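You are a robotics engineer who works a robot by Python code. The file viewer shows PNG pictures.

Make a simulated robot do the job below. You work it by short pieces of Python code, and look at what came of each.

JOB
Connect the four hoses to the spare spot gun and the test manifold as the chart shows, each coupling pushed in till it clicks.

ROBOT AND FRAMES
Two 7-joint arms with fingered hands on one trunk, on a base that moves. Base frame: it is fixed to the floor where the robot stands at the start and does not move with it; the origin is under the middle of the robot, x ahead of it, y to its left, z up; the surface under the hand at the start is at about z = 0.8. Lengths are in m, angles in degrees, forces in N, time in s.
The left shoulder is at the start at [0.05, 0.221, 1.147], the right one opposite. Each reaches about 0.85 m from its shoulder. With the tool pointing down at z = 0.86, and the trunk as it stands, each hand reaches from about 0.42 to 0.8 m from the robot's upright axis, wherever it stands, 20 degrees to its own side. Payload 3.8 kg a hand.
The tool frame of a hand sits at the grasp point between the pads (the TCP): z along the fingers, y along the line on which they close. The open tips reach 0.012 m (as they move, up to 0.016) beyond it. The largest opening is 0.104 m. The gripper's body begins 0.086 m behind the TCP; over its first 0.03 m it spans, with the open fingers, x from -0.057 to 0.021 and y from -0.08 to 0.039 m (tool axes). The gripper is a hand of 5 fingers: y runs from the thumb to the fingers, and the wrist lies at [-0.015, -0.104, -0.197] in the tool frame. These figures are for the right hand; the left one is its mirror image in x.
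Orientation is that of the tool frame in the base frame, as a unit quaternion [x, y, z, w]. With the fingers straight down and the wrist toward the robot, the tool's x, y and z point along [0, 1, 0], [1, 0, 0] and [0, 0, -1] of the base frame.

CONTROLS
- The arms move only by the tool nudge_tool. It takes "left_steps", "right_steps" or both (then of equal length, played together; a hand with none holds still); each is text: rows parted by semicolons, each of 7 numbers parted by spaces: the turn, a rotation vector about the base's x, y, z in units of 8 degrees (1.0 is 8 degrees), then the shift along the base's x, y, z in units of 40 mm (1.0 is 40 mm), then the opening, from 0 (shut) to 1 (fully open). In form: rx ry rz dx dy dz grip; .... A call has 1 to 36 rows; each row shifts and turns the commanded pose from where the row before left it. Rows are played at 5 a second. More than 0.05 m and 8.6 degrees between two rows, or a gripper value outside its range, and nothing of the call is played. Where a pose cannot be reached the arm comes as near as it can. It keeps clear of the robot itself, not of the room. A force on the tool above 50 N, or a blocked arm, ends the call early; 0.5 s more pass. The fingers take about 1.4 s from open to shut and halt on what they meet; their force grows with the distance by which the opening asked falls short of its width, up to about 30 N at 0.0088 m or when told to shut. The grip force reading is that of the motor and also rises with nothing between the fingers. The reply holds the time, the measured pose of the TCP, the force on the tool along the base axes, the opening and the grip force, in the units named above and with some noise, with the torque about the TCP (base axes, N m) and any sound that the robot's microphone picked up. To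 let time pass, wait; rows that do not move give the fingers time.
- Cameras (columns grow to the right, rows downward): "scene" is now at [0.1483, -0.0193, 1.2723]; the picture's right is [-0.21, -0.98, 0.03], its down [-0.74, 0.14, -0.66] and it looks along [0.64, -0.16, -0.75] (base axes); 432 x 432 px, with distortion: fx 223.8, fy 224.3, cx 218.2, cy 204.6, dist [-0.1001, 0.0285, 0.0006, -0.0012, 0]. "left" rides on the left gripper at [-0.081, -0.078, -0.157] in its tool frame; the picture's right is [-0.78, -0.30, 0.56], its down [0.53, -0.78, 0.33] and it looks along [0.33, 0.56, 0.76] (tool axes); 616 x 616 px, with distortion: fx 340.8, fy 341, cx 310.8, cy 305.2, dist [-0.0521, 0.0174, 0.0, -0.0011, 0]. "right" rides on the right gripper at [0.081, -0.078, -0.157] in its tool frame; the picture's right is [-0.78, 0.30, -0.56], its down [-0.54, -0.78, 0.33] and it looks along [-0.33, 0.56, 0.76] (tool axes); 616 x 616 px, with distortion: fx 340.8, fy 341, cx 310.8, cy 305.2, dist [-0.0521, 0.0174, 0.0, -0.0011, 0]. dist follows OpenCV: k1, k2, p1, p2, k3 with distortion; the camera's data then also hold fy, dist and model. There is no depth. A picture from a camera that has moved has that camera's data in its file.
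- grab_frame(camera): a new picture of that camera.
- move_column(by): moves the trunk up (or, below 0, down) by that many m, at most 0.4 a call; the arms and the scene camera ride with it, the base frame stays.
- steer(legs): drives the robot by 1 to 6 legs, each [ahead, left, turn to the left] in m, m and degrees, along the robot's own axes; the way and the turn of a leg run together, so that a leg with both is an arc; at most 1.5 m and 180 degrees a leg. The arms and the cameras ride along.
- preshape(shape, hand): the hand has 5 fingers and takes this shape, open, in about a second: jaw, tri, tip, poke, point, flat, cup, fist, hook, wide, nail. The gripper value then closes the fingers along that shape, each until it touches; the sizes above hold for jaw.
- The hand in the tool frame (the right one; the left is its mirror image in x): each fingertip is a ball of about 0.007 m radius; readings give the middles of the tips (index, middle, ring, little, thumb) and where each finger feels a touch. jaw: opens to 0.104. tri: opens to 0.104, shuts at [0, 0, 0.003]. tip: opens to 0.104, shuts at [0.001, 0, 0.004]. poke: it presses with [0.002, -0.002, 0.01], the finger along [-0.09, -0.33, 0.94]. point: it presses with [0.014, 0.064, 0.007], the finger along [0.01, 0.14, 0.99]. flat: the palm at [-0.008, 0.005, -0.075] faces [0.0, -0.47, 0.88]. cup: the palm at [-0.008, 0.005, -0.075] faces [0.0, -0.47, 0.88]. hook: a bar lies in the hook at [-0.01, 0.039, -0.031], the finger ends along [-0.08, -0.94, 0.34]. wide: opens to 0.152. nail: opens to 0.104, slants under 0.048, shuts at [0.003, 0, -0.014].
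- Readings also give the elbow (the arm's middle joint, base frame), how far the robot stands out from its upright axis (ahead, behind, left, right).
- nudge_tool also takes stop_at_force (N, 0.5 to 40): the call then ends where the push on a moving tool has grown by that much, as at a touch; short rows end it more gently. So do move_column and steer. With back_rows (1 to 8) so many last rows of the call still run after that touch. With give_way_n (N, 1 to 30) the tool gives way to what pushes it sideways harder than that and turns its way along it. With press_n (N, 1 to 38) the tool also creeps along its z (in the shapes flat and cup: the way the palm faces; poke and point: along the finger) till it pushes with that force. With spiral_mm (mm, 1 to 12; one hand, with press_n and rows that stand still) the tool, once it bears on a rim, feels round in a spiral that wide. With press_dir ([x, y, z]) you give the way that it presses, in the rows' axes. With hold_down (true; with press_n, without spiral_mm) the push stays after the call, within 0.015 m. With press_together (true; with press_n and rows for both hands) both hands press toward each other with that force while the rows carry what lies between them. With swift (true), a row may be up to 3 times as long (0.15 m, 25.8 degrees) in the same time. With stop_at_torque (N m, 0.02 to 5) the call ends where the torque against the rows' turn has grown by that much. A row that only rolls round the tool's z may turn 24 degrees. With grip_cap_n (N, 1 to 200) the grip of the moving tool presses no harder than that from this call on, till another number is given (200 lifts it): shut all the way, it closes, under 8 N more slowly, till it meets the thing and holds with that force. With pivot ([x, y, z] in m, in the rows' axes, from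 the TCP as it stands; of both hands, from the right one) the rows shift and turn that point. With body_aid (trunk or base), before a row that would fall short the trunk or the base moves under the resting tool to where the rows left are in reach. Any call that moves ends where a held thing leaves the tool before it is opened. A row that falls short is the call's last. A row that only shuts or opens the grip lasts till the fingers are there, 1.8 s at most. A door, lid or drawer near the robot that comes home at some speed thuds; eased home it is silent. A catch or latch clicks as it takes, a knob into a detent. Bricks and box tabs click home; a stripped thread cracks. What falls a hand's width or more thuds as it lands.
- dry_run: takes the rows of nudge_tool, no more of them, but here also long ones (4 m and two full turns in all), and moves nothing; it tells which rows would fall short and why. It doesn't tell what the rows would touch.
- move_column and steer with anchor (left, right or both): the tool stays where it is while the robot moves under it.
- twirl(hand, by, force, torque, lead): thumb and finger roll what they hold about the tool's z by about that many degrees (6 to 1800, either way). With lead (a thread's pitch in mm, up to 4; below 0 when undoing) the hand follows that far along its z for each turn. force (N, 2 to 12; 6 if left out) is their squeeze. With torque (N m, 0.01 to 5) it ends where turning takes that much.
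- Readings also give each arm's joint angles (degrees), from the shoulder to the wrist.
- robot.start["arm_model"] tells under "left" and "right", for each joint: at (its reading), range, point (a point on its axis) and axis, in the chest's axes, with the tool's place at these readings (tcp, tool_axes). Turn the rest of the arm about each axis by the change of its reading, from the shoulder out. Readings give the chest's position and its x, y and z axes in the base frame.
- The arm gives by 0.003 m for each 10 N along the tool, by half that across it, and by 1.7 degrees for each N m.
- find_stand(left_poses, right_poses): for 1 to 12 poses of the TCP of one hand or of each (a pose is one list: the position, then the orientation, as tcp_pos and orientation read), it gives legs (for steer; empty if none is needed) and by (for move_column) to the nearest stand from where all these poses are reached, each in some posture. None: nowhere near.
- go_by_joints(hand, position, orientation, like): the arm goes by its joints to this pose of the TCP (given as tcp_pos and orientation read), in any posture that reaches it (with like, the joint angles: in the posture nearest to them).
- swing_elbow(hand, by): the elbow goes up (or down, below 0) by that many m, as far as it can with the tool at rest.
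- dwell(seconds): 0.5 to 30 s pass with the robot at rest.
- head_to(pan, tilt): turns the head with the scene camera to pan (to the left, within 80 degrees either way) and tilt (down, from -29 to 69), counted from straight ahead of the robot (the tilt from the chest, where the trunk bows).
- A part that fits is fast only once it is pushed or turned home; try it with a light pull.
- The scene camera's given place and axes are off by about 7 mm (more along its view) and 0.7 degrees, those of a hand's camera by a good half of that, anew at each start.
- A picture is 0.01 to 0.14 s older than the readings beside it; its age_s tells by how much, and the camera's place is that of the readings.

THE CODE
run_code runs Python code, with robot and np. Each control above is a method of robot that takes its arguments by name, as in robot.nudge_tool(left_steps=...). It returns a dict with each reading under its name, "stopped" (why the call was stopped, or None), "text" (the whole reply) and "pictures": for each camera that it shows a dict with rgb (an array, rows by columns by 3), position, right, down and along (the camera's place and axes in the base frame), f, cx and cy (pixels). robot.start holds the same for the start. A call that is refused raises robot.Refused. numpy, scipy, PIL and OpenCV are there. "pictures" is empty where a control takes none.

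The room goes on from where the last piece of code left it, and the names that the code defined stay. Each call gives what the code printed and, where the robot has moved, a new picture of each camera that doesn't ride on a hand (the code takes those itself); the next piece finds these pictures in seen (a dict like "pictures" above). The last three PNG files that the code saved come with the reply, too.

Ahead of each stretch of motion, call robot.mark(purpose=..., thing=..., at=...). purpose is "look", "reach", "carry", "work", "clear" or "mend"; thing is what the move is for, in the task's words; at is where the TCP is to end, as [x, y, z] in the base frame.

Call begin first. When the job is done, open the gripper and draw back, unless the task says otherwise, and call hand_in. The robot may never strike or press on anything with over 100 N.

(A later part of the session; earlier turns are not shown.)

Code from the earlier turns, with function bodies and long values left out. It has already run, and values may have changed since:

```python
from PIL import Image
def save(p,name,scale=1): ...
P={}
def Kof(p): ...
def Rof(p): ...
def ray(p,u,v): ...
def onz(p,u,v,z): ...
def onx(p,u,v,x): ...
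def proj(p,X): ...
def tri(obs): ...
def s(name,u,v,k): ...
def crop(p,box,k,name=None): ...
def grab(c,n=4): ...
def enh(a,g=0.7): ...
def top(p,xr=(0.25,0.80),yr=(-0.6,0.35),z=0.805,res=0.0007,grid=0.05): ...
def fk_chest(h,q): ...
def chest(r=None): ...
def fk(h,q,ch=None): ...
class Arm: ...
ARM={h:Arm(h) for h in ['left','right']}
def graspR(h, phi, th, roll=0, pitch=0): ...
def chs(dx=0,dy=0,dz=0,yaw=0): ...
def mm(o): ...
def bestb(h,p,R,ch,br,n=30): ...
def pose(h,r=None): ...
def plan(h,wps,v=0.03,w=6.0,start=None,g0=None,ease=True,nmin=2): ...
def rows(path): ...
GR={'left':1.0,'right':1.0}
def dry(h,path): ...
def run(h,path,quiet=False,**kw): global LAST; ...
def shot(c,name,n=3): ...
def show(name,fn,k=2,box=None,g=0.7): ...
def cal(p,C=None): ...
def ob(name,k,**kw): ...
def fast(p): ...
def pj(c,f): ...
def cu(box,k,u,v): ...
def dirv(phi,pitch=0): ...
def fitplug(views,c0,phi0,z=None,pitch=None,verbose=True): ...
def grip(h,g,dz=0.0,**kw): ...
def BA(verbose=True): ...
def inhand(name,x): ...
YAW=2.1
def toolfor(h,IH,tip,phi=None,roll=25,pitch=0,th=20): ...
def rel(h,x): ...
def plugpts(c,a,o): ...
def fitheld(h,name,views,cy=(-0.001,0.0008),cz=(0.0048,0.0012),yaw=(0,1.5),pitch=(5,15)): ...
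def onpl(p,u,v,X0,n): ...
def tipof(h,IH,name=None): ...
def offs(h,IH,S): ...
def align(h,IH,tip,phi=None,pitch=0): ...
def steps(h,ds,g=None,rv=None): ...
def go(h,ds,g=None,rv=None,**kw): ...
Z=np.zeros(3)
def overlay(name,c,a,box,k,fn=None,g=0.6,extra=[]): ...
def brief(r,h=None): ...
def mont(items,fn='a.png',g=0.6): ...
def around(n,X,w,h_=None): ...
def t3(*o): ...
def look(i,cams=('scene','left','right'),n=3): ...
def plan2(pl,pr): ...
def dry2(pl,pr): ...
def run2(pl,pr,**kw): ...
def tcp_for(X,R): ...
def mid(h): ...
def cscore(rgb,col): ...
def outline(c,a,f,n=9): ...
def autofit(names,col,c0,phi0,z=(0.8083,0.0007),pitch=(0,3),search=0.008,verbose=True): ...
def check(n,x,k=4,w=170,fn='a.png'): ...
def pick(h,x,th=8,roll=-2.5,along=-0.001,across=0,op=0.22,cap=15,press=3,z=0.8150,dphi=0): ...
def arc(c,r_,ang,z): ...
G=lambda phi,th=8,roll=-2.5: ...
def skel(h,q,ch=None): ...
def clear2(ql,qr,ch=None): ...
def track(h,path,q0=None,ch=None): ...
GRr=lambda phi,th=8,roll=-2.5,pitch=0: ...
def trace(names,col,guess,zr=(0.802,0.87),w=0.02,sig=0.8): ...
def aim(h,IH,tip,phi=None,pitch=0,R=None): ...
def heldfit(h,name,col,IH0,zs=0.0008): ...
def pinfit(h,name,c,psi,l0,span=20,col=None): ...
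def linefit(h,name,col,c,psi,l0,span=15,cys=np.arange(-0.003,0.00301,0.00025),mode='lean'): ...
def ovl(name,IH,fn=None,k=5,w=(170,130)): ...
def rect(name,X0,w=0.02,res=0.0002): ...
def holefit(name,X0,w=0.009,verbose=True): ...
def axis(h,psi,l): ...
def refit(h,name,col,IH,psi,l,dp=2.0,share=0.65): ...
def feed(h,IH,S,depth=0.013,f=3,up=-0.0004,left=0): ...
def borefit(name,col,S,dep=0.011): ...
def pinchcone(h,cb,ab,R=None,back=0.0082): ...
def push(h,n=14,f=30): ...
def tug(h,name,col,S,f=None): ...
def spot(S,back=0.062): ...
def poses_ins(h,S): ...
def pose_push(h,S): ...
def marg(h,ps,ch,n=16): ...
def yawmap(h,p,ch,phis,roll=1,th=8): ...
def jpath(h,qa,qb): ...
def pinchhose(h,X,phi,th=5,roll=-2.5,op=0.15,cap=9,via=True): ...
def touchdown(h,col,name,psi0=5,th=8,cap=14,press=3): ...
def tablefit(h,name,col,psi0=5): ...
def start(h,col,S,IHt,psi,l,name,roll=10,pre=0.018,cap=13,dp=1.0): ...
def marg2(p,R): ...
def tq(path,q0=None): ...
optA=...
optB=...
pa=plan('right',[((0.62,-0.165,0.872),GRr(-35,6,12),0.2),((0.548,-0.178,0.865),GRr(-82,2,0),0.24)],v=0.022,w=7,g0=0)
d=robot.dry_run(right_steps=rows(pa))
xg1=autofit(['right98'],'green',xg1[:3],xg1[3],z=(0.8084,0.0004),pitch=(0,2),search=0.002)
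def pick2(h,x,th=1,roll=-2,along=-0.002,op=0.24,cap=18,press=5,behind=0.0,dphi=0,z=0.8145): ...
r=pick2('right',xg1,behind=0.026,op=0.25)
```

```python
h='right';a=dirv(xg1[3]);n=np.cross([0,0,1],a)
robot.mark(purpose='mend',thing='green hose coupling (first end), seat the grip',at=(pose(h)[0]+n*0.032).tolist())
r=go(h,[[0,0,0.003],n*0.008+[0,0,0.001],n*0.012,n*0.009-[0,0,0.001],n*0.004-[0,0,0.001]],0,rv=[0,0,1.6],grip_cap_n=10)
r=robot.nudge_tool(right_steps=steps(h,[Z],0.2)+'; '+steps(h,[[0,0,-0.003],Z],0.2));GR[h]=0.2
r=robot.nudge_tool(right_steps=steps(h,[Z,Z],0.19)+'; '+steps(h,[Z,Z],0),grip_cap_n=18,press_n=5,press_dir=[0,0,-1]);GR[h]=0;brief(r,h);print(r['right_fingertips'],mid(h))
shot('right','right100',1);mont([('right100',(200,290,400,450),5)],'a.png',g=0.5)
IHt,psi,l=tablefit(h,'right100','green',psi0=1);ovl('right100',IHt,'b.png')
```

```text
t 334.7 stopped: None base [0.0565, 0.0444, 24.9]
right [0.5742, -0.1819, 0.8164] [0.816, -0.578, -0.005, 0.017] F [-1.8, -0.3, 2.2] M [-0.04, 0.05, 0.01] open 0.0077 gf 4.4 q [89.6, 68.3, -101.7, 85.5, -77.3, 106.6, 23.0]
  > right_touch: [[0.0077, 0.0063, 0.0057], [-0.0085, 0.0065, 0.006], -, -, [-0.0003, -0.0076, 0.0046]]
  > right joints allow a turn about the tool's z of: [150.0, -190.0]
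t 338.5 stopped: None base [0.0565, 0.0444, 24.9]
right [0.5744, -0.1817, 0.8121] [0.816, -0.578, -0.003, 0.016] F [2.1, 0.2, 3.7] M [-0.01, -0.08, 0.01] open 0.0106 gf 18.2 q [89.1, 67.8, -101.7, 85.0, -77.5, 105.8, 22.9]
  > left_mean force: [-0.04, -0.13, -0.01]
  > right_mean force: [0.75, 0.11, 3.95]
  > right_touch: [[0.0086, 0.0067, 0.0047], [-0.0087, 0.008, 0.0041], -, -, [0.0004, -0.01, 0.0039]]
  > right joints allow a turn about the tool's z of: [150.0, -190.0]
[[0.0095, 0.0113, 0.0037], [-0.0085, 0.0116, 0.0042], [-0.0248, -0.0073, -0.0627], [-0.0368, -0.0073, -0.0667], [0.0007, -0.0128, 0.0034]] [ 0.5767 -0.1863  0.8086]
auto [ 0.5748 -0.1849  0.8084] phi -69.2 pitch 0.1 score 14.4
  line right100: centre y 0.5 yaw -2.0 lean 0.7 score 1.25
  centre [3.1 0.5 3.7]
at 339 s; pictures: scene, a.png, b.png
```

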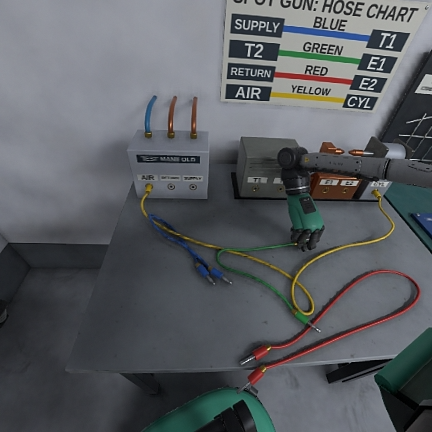

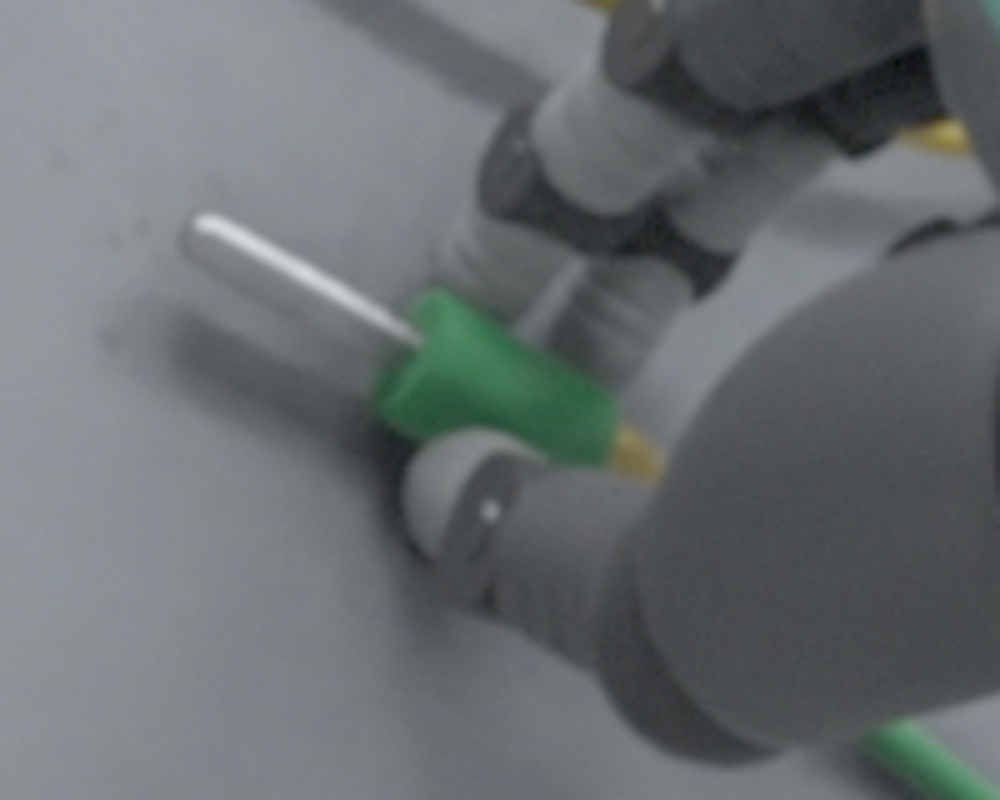

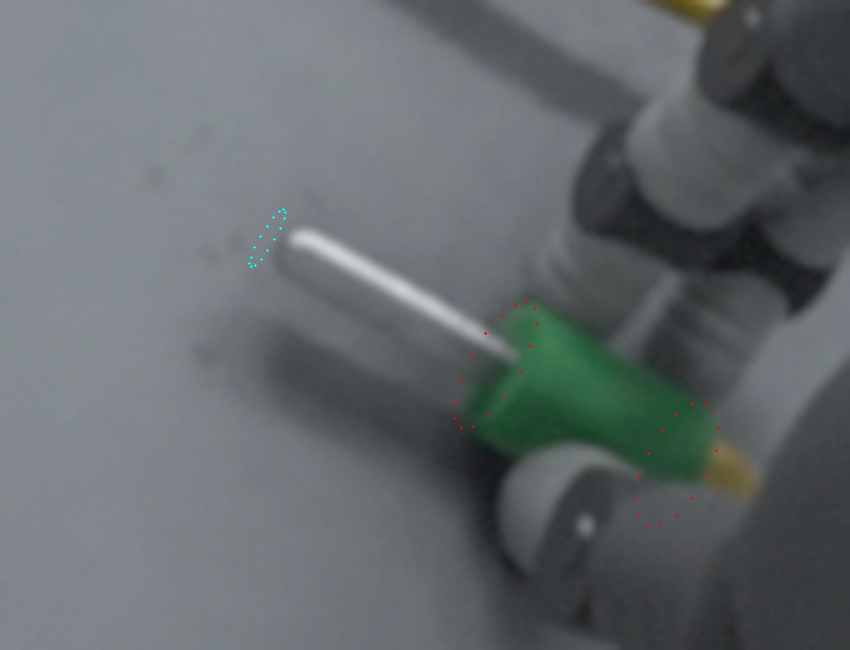

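```python
h='right';sp=spot('T2',0.117);Re=GRr(YAW+3,1,-2)
wp=[((0.578,-0.18,0.824),GRr(-62,1,0),0),((0.597,-0.168,0.83),GRr(-28,1,3),0),((sp[0]-0.002,sp[1],0.822),Re,0),((sp[0],sp[1],0.8135),Re,0)]
pa=plan(h,wp,v=0.016,w=7);d=robot.dry_run(right_steps=rows(pa));print(len(pa),d['text'][:200])
if 'every row is in reach' in d['text']:
    robot.mark(purpose='carry',thing='green hose coupling to T2',at=sp.tolist())
    r=run(h,pa,grip_cap_n=19)
    if r['stopped'] is None:
        touchdown(h,'green','right101',cap=19,press=4);print(mid(h))
        IHt,psi,l=tablefit(h,'right101','green',psi0=2);offs(h,IHt,'T2');ovl('right101',IHt,'a.png')
```

```text
15 every row is in reach
right fingertips at the last pose, as now bent (base frame): [[0.64, -0.167, 0.809], [0.622, -0.17, 0.809], [0.604, -0.15, 0.874], [0.592, -0.151, 0.878], [0.63, -0.144, 0.809]]
t 341.8 stopped: None base [0.0565, 0.0444, 24.9]
right [0.6296, -0.1568, 0.8138] [0.999, 0.045, 0.01, 0.02] F [0.6, -0.1, 2.8] M [0.01, 0.04, -0.04] open 0.0089 gf 18.7 q [93.7, 64.9, -108.4, 101.3, -117.5, 102.0, -30.2]
  > right_touch: [[0.0083, 0.008, 0.005], [-0.0092, 0.0062, 0.0043], -, -, [0.0013, -0.0096, 0.0049]]
  > right joints allow a turn about the tool's z of: [230.0, -120.0]
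  err mm [-0.5  0.5  0.3] deg [-0.3 -0.1  0. ]
t 343.0 stopped: None base [0.0565, 0.0444, 24.9]
right [0.6297, -0.1563, 0.8138] [0.999, 0.045, 0.011, 0.02] F [1.6, 0.0, 2.8] M [0.03, 0.0, -0.05] open 0.0082 gf 19.0 q [93.6, 64.9, -108.4, 101.3, -117.5, 102.0, -30.2]
  > left_mean force: [0.13, 0.3, 0.01]
  > right_mean force: [-0.46, 0.3, 3.93]
  > right_touch: [[0.0078, 0.0065, 0.0045], [-0.0085, 0.0054, 0.0049], -, -, [0.0001, -0.0088, 0.0036]]
  > right joints allow a turn about the tool's z of: [230.0, -120.0]
[[0.0077, 0.0115, 0.0051], [-0.0073, 0.0099, 0.0033], [-0.0254, -0.0039, -0.0662], [-0.0367, -0.0054, -0.0702], [0.0003, -0.0135, 0.003]]
[ 0.6337 -0.1551  0.8098]
auto [ 0.6304 -0.1558  0.8084] phi 4.2 pitch -0.0 score 15.0
  line right101: centre y -0.6 yaw 0.6 lean 1.2 score 1.44
  centre [ 0.7 -0.6  5.4]
tip vs socket: along -73.4 left 3.2 up -39.9  yaw 2.4 pitch -0.0
at 343 s; pictures: scene, a.png
```

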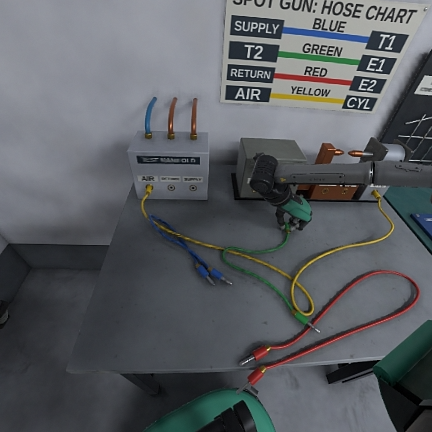

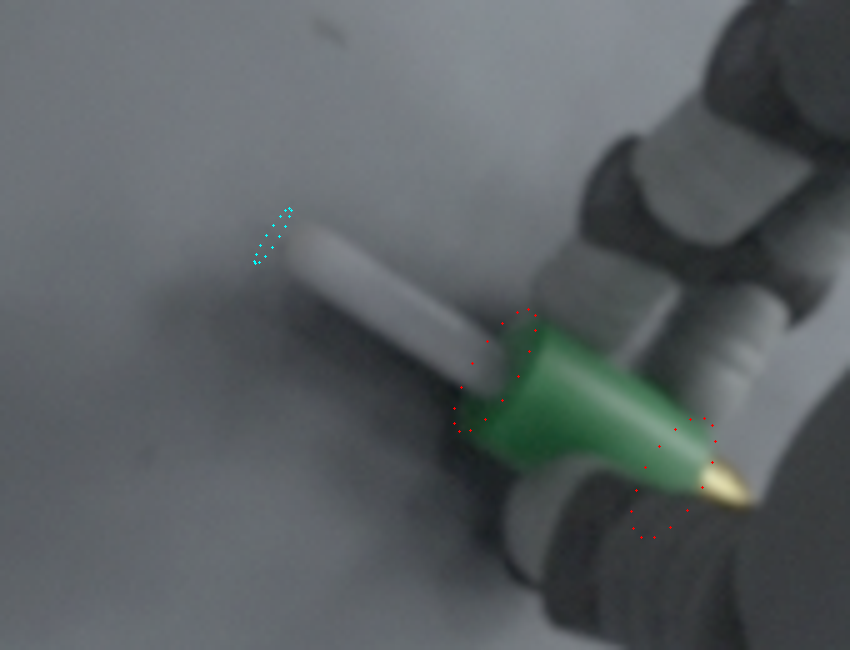

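```python
ims=[]
for n in ('right99','right100','right101','right95','right74','right75'):
    im=np.array(Image.fromarray(enh(P[n]['rgb'],0.5)).crop((230,315,340,405)).resize((550,450),Image.BICUBIC))
    for gx in range(0,550,50): im[::4,gx]=255
    for gy in range(0,450,50): im[gy,::4]=255
    ims.append(im)
Image.fromarray(np.vstack([np.hstack(ims[:3]),np.hstack(ims[3:])])).save('a.png')
```

```text
at 343 s; pictures: a.png
```

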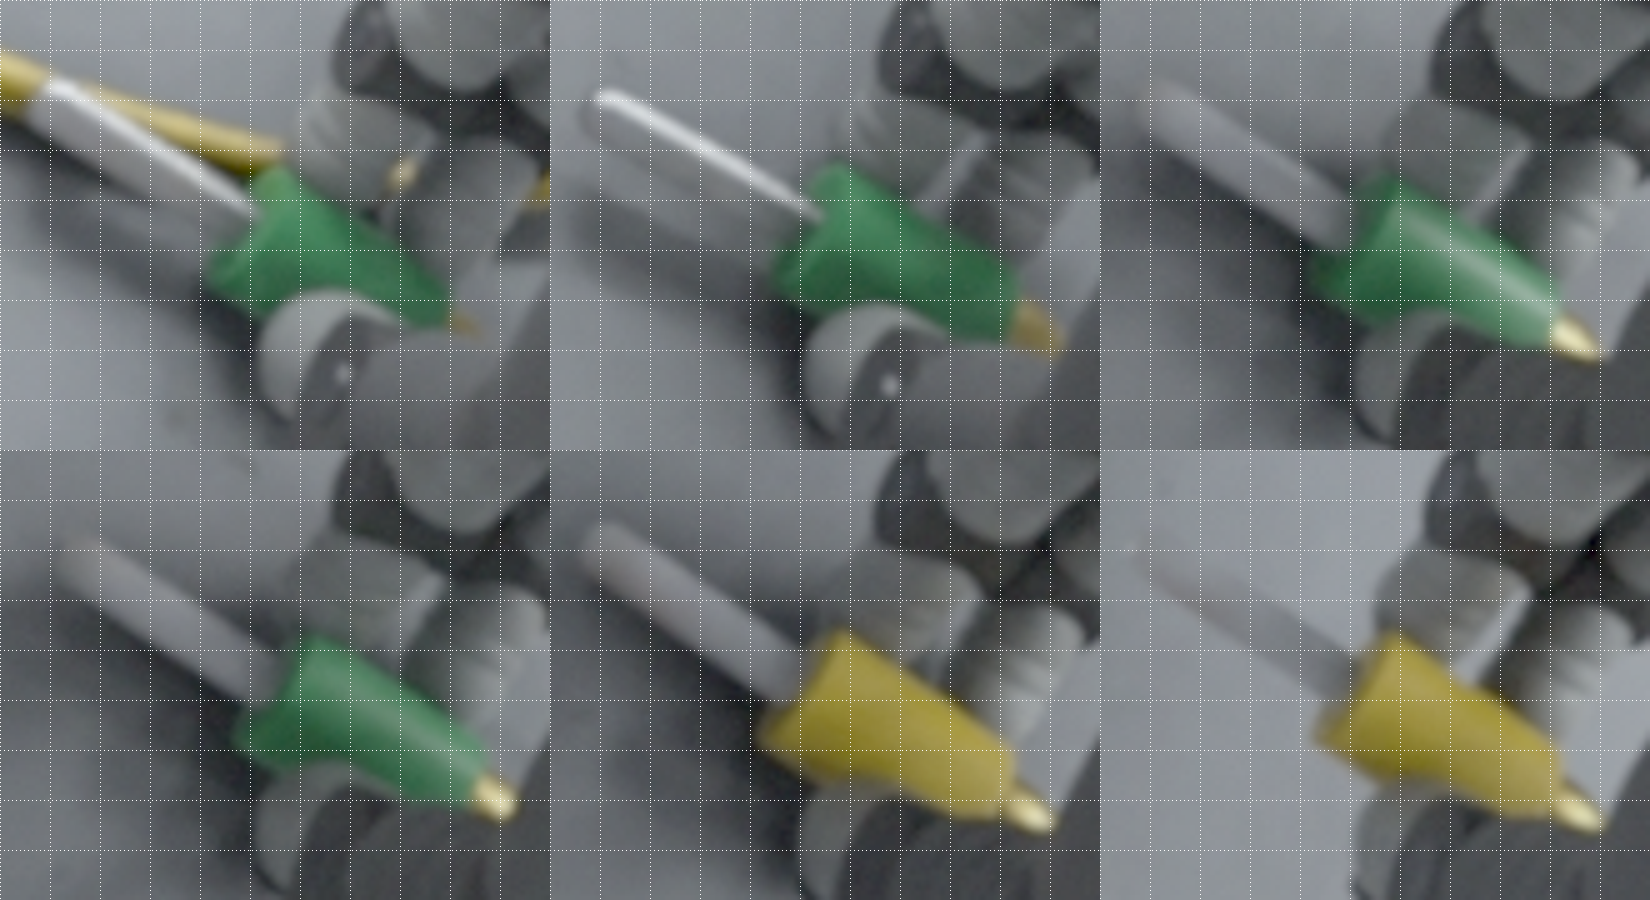

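```python
def reseat(h,cap=15,low=6,press=6):
    r=robot.nudge_tool(**{h+'_steps':steps(h,[Z]*5,0)},press_n=press,press_dir=[0,0,-1],grip_cap_n=low);print('low',r[h+'_tcp_pos'],r[h+'_opening'],r[h+'_contact_force'])
    r=robot.nudge_tool(**{h+'_steps':steps(h,[Z]*2,0)},press_n=4,press_dir=[0,0,-1],grip_cap_n=cap);brief(r,h);print(r[h+'_fingertips'],mid(h));return r
reseat('right');shot(h,'right102',1)
IHt,psi,l=tablefit(h,'right102','green',psi0=2);offs(h,IHt,'T2');ovl('right102',IHt,'a.png')
mont([(n,(230,315,340,405),5) for n in ('right100','right101','right102')],'b.png',g=0.5)
```

```text
low [0.63, -0.1564, 0.8126] 0.0098 [0.2, 0.5, 4.7]
t 345.2 stopped: None base [0.0565, 0.0444, 24.9]
right [0.6298, -0.1559, 0.8124] [0.999, 0.045, 0.012, 0.02] F [1.0, -0.5, 5.2] M [-0.01, 0.0, -0.04] open 0.0106 gf 15.4 q [93.5, 64.9, -108.4, 101.3, -117.6, 101.9, -30.1]
  > left_mean force: [0.43, 0.1, 0.26]
  > right_mean force: [0.46, 0.82, 4.01]
  > right_touch: [[0.009, 0.0072, 0.0041], [-0.0092, 0.0063, 0.004], -, -, [-0.0002, -0.0095, 0.0033]]
  > right joints allow a turn about the tool's z of: [230.0, -120.0]
[[0.0093, 0.0106, 0.0045], [-0.0093, 0.011, 0.003], [-0.0248, -0.0039, -0.0651], [-0.0372, -0.0054, -0.0702], [-0.0002, -0.0143, 0.0033]] [ 0.6343 -0.1538  0.8085]
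auto [ 0.6324 -0.1548  0.8084] phi 4.8 pitch 0.1 score 14.8
  line right102: centre y -1.0 yaw 0.3 lean 1.3 score 1.49
  centre [ 2.6 -1.   4. ]
tip vs socket: along -71.4 left 4.4 up -39.8  yaw 2.7 pitch -0.0
at 345 s; pictures: scene, a.png, b.png
```

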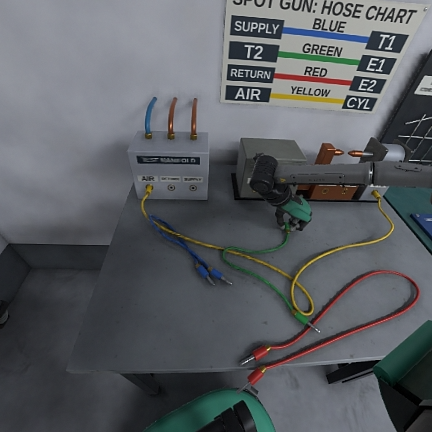

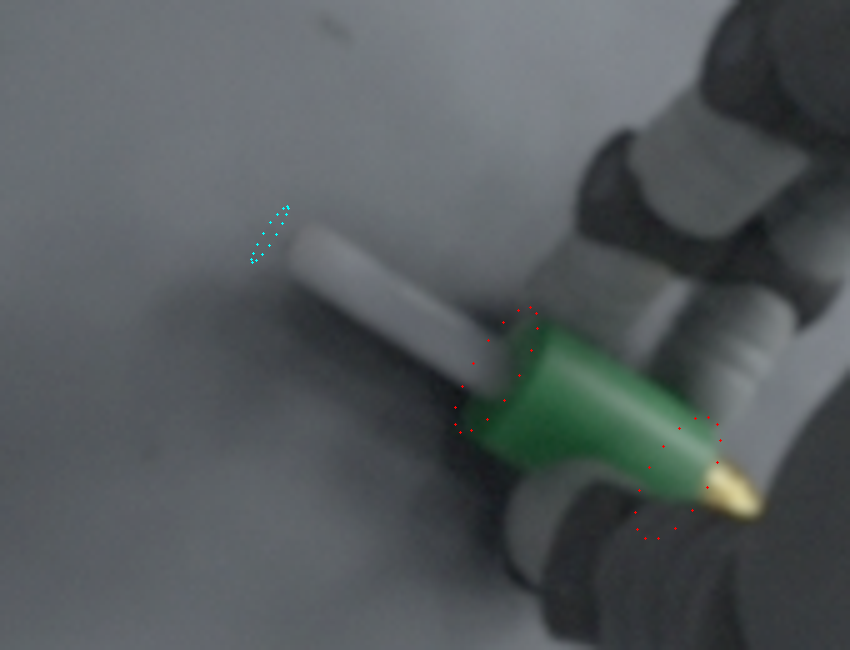

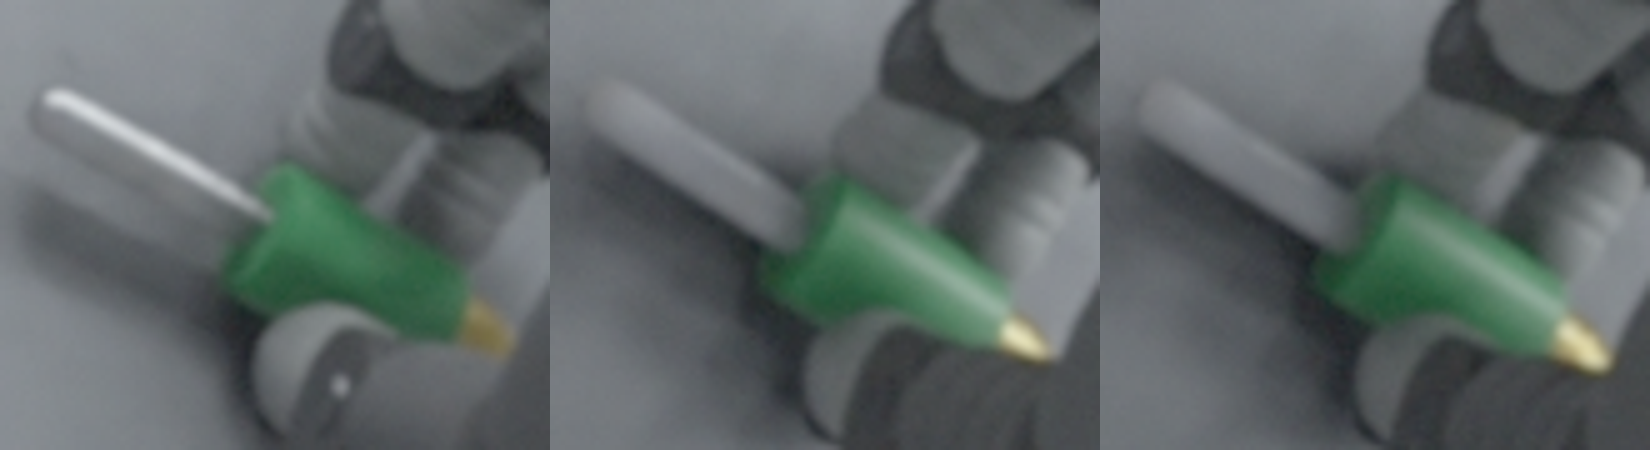

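```python
IHs=(IHt[0]-IHt[1]*0.0022+[0,0,0.0007],IHt[1])
IH=start('right','green','T2',IHs,psi,l,'right103',roll=10,cap=15,pre=0.030)
if IH is not None: ovl('right103a',IH,'a.png');ovl('right103b',IH,'b.png');shot('left','left103',1);mont([('left103',(60,140,180,240),8)],'c.png')
```

```text
t 346.8 stopped: None base [0.0565, 0.0444, 24.9]
right [0.6725, -0.158, 0.8528] [0.997, 0.022, -0.001, -0.068] F [-0.2, 0.4, -0.1] M [-0.01, -0.02, -0.05] open 0.0091 gf 15.4 q [96.7, 67.0, -102.7, 93.0, -110.4, 98.5, -40.4]
  > right_touch: [[0.0094, 0.0063, 0.0052], [-0.0085, 0.0057, 0.0063], -, -, [-0.0002, -0.0078, 0.0036]]
  > right joints allow a turn about the tool's z of: [230.0, -110.0]
  err mm [-1.  -0.7  0.1] deg [0.1 0.3 0.2]
[[0.0093, 0.0106, 0.0045], [-0.0093, 0.011, 0.003], [-0.0248, -0.0044, -0.0656], [-0.0375, -0.0049, -0.071], [-0.0011, -0.013, 0.0033]]
  line right103a: centre y -3.0 yaw 0.3 lean -6.7 score 0.85
  -> lean -3.9 yaw 1.8
tip vs socket: along -31.2 left -0.1 up 3.2  yaw -1.9 pitch 3.7
t 348.7 stopped: stopped in row 2 (right hand): the held thing left the tool; the commanded pose is now the measured one base [0.0565, 0.0444, 24.9]
right [0.6831, -0.1581, 0.8519] [0.997, 0.028, -0.018, -0.067] F [-1.0, 0.3, 0.1] M [0.01, 0.01, 0.01] open 0.0001 gf 8.9 q [96.4, 64.6, -102.3, 88.2, -109.4, 98.5, -44.4]
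  > right joints allow a turn about the tool's z of: [230.0, -110.0]
  > stopped in row 2 (right hand): the held thing left the tool; the commanded pose is now the measured one
  EXTRA {'stopped in row 2 (right hand)': 'the held thing left the tool; the commanded pose is now the measured one'}
  err mm [-33.9  -0.4  -0.2] deg [-0.1 -1.8 -1.1]
tip vs socket: along -20.7 left 0.0 up 0.8  yaw -1.1 pitch 1.8
[[0.0092, 0.005, 0.0036], [-0.0089, 0.0051, 0.0048], [-0.0248, -0.0073, -0.0559], [-0.035, -0.0092, -0.0618], [-0.0003, -0.0056, 0.0033]]
at 349 s; pictures: scene, a.png, b.png, c.png
```

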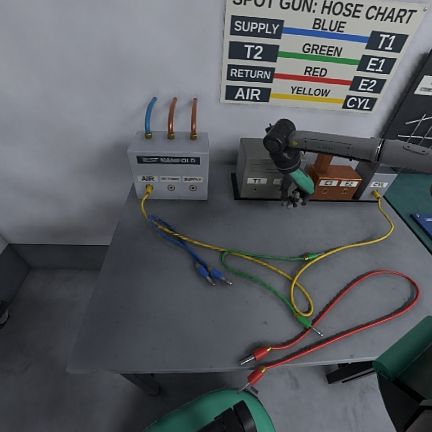

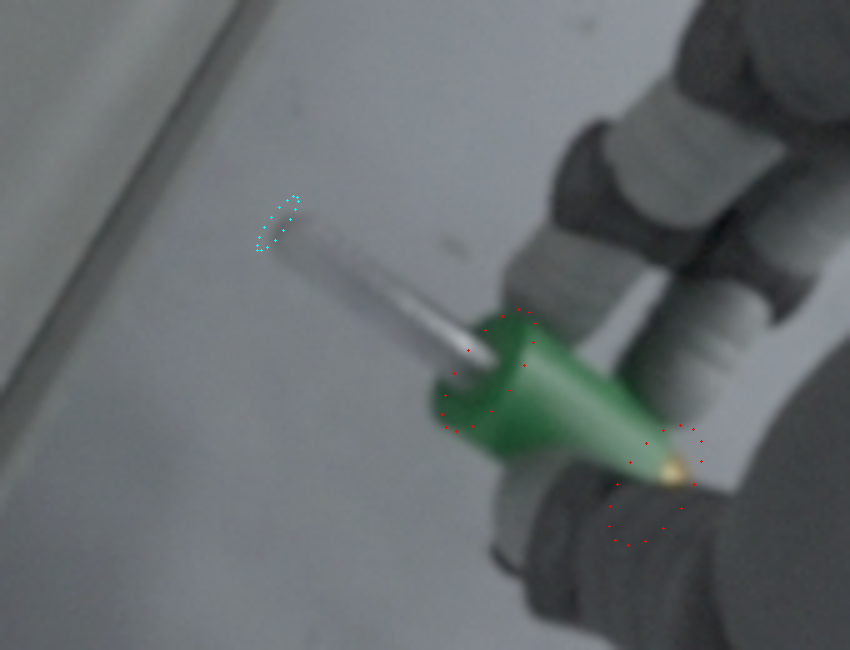

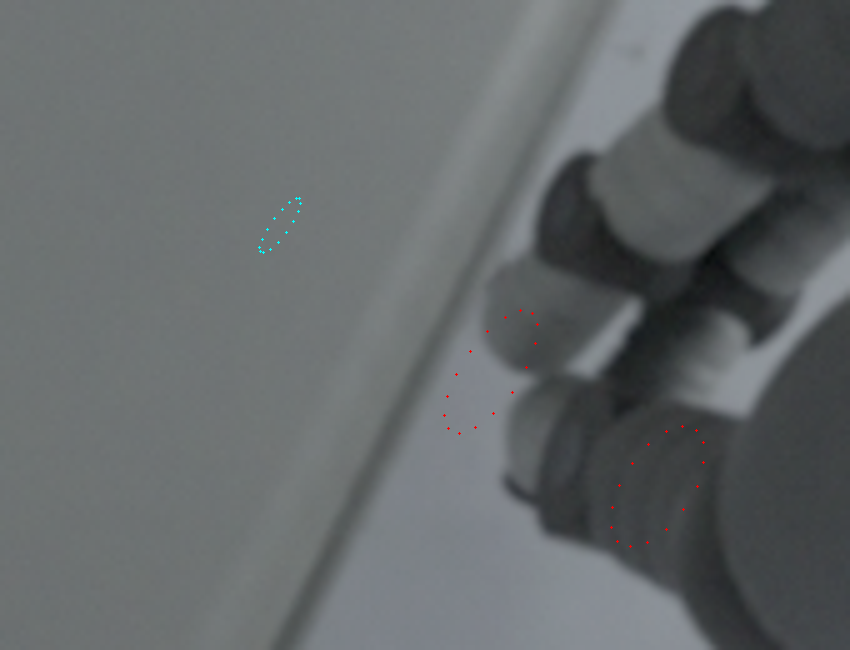

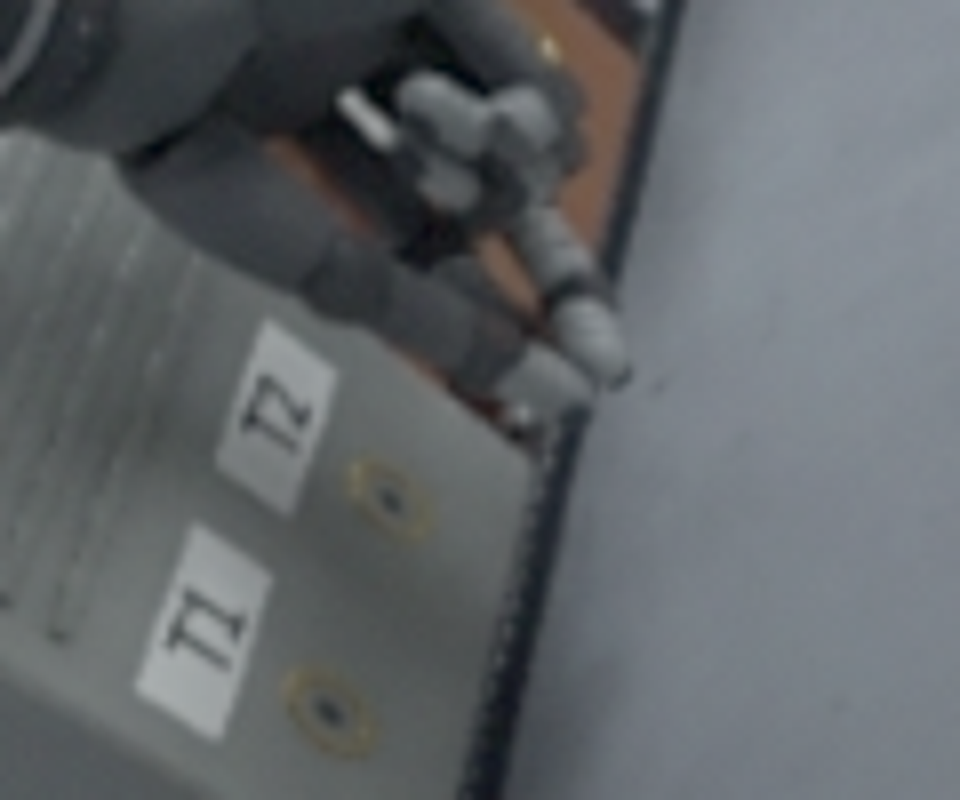

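```python
import inspect
look(104)
show('scene104','a.png',k=3)
show('left104','b.png',k=2)
show('right104','c.png',k=2)
```

```text
at 349 s; pictures: a.png, b.png, c.png
```

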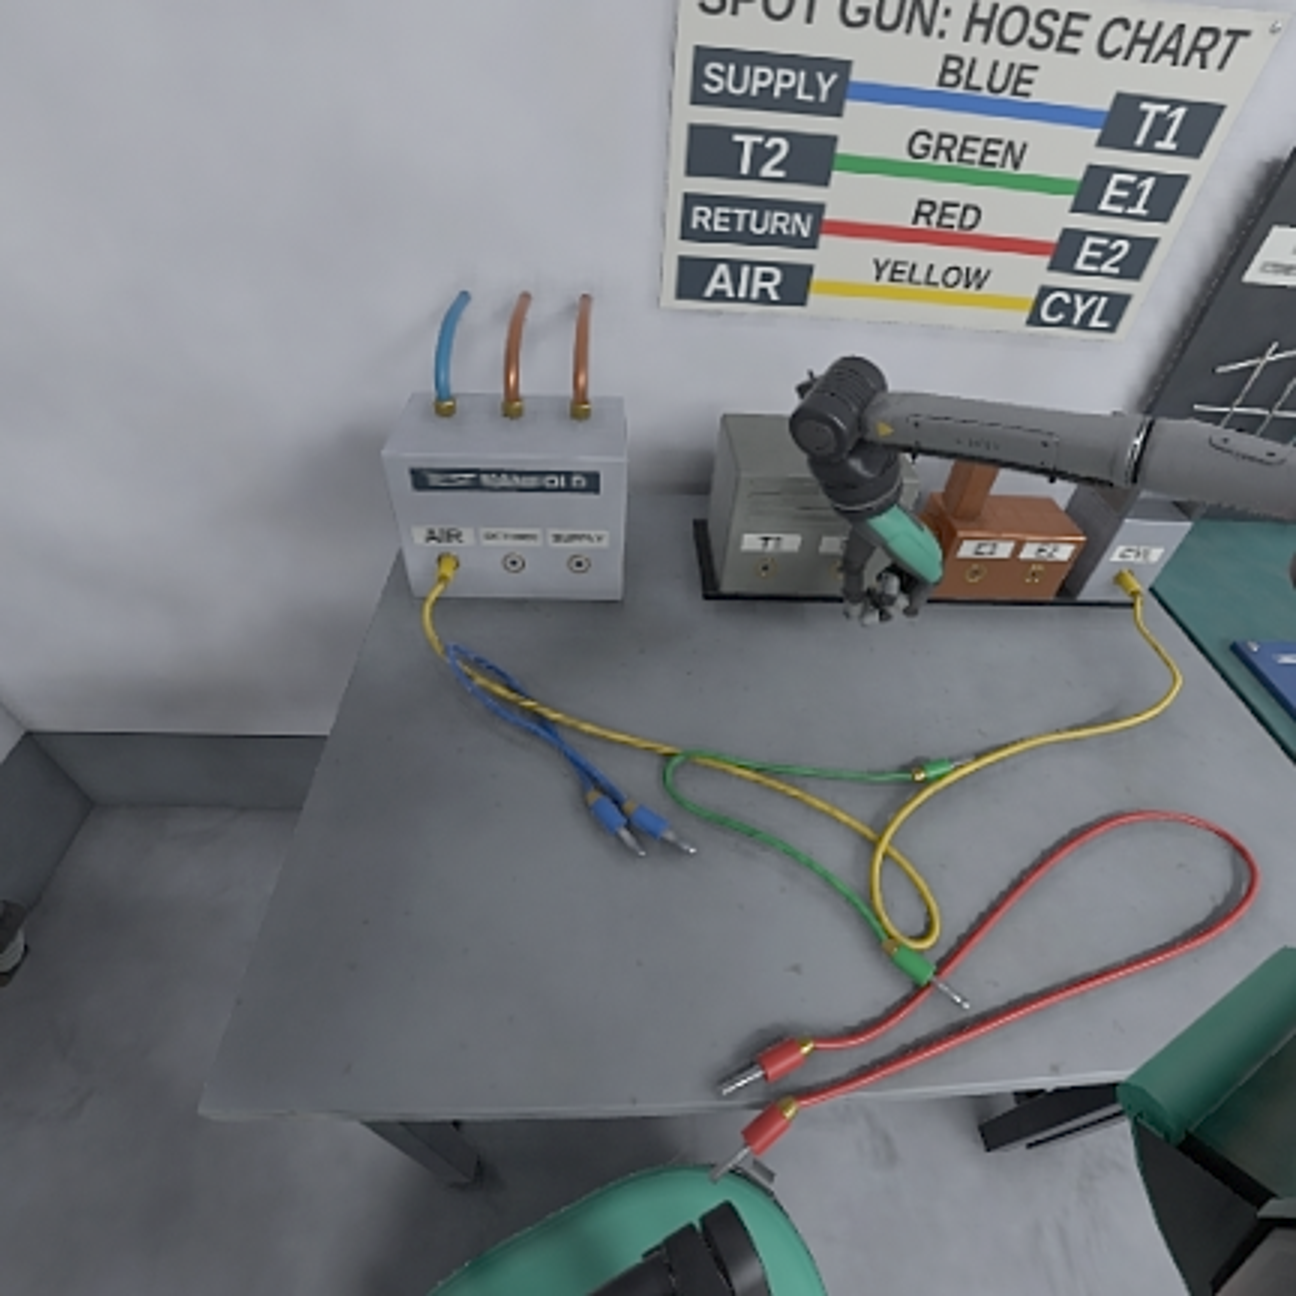

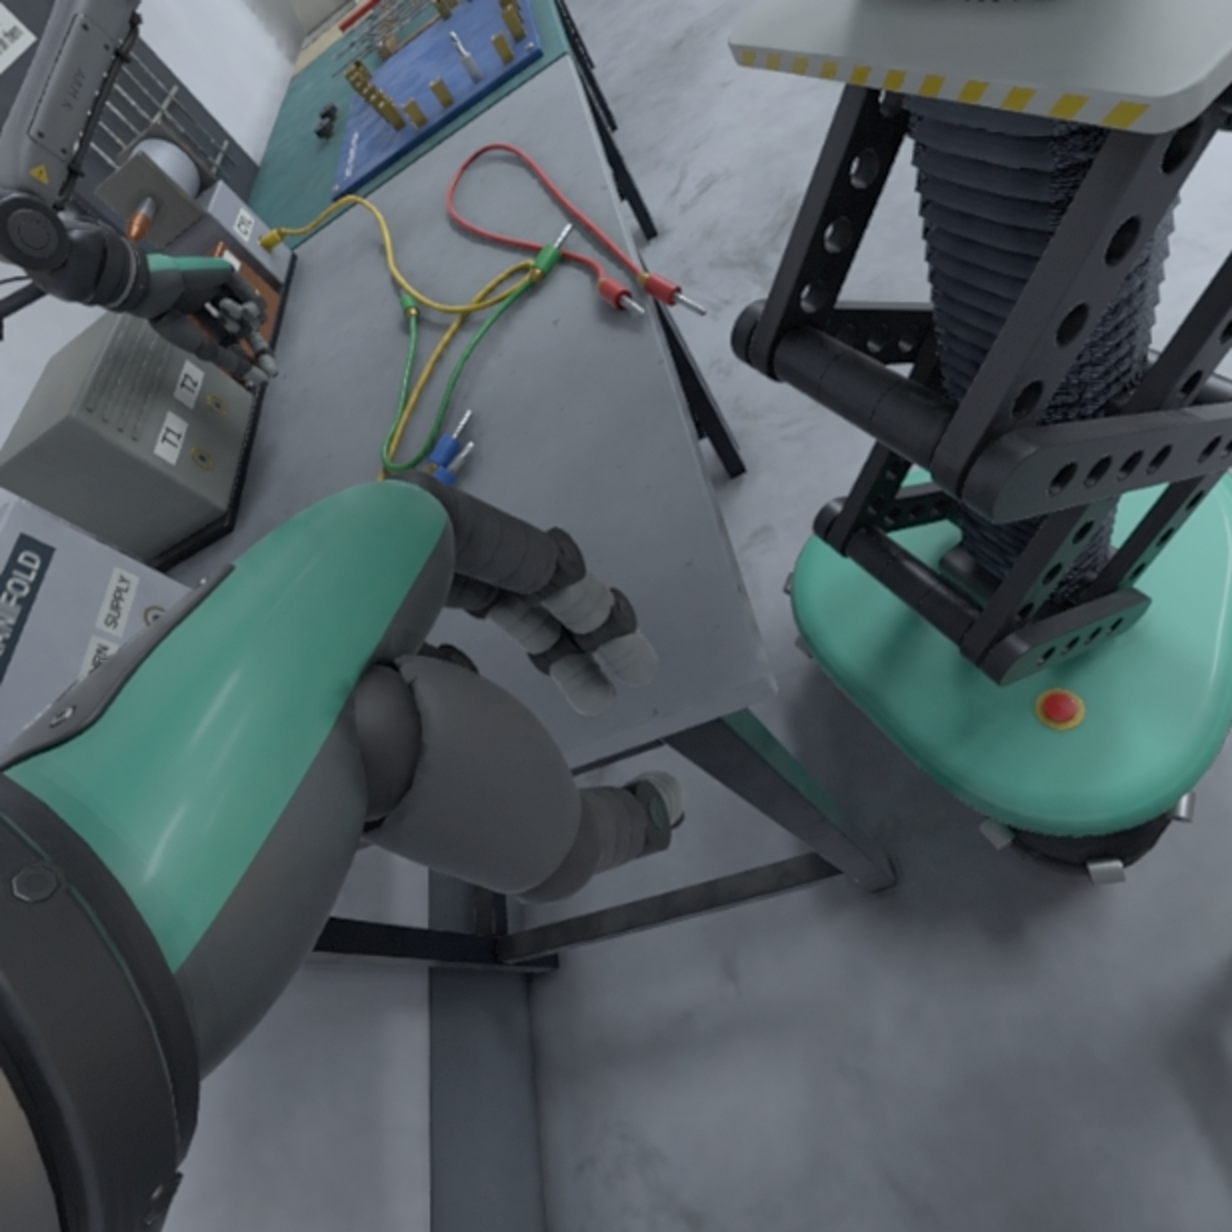

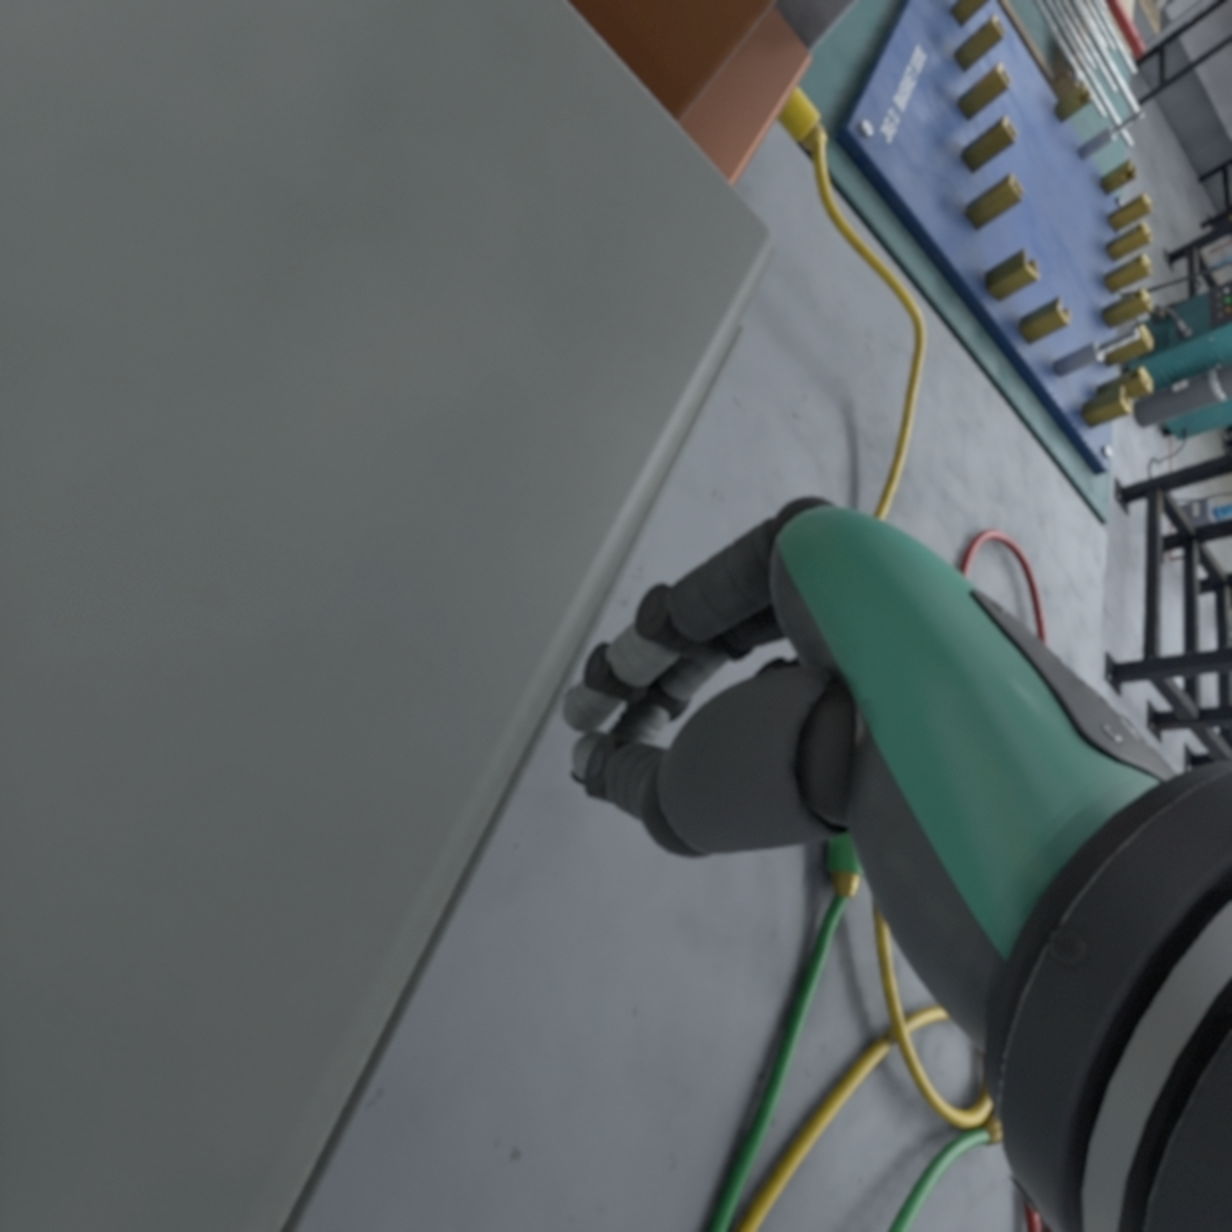

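```python
top(cal(P['scene104']),xr=(0.25,0.8),yr=(-0.6,0.35),z=0.806).save('a.png')
H=trace(['scene104','left104'],'green',[(0.545,-0.10,90),(0.548,-0.03,90),(0.545,0.0,100),(0.535,0.025,130),(0.52,0.035,180),(0.505,0.03,-140),(0.49,0.01,-110),(0.47,-0.04,-120),(0.44,-0.08,-130),(0.41,-0.105,-140)],w=0.015,zr=(0.802,0.84))
X=np.array([0.52,0.03,0.81])
mont([('scene104',around('scene104',X,70),10),('left104',around('left104',X,100),7)],'b.png')
```

```text
[ 0.5304 -0.1     0.802 ] 0.89
[ 0.5334 -0.03    0.808 ] 0.82
[ 0.5397 -0.0009  0.811 ] 0.82
[0.5352 0.0251 0.8085] 0.81
[0.52   0.0292 0.802 ] 0.78
[0.5087 0.0256 0.802 ] 0.81
[0.4906 0.0098 0.8075] 0.86
[ 0.4646 -0.0369  0.815 ] 0.82
[ 0.4386 -0.0788  0.813 ] 0.82
[ 0.4112 -0.1064  0.811 ] 0.9
at 349 s; pictures: a.png, b.png
```

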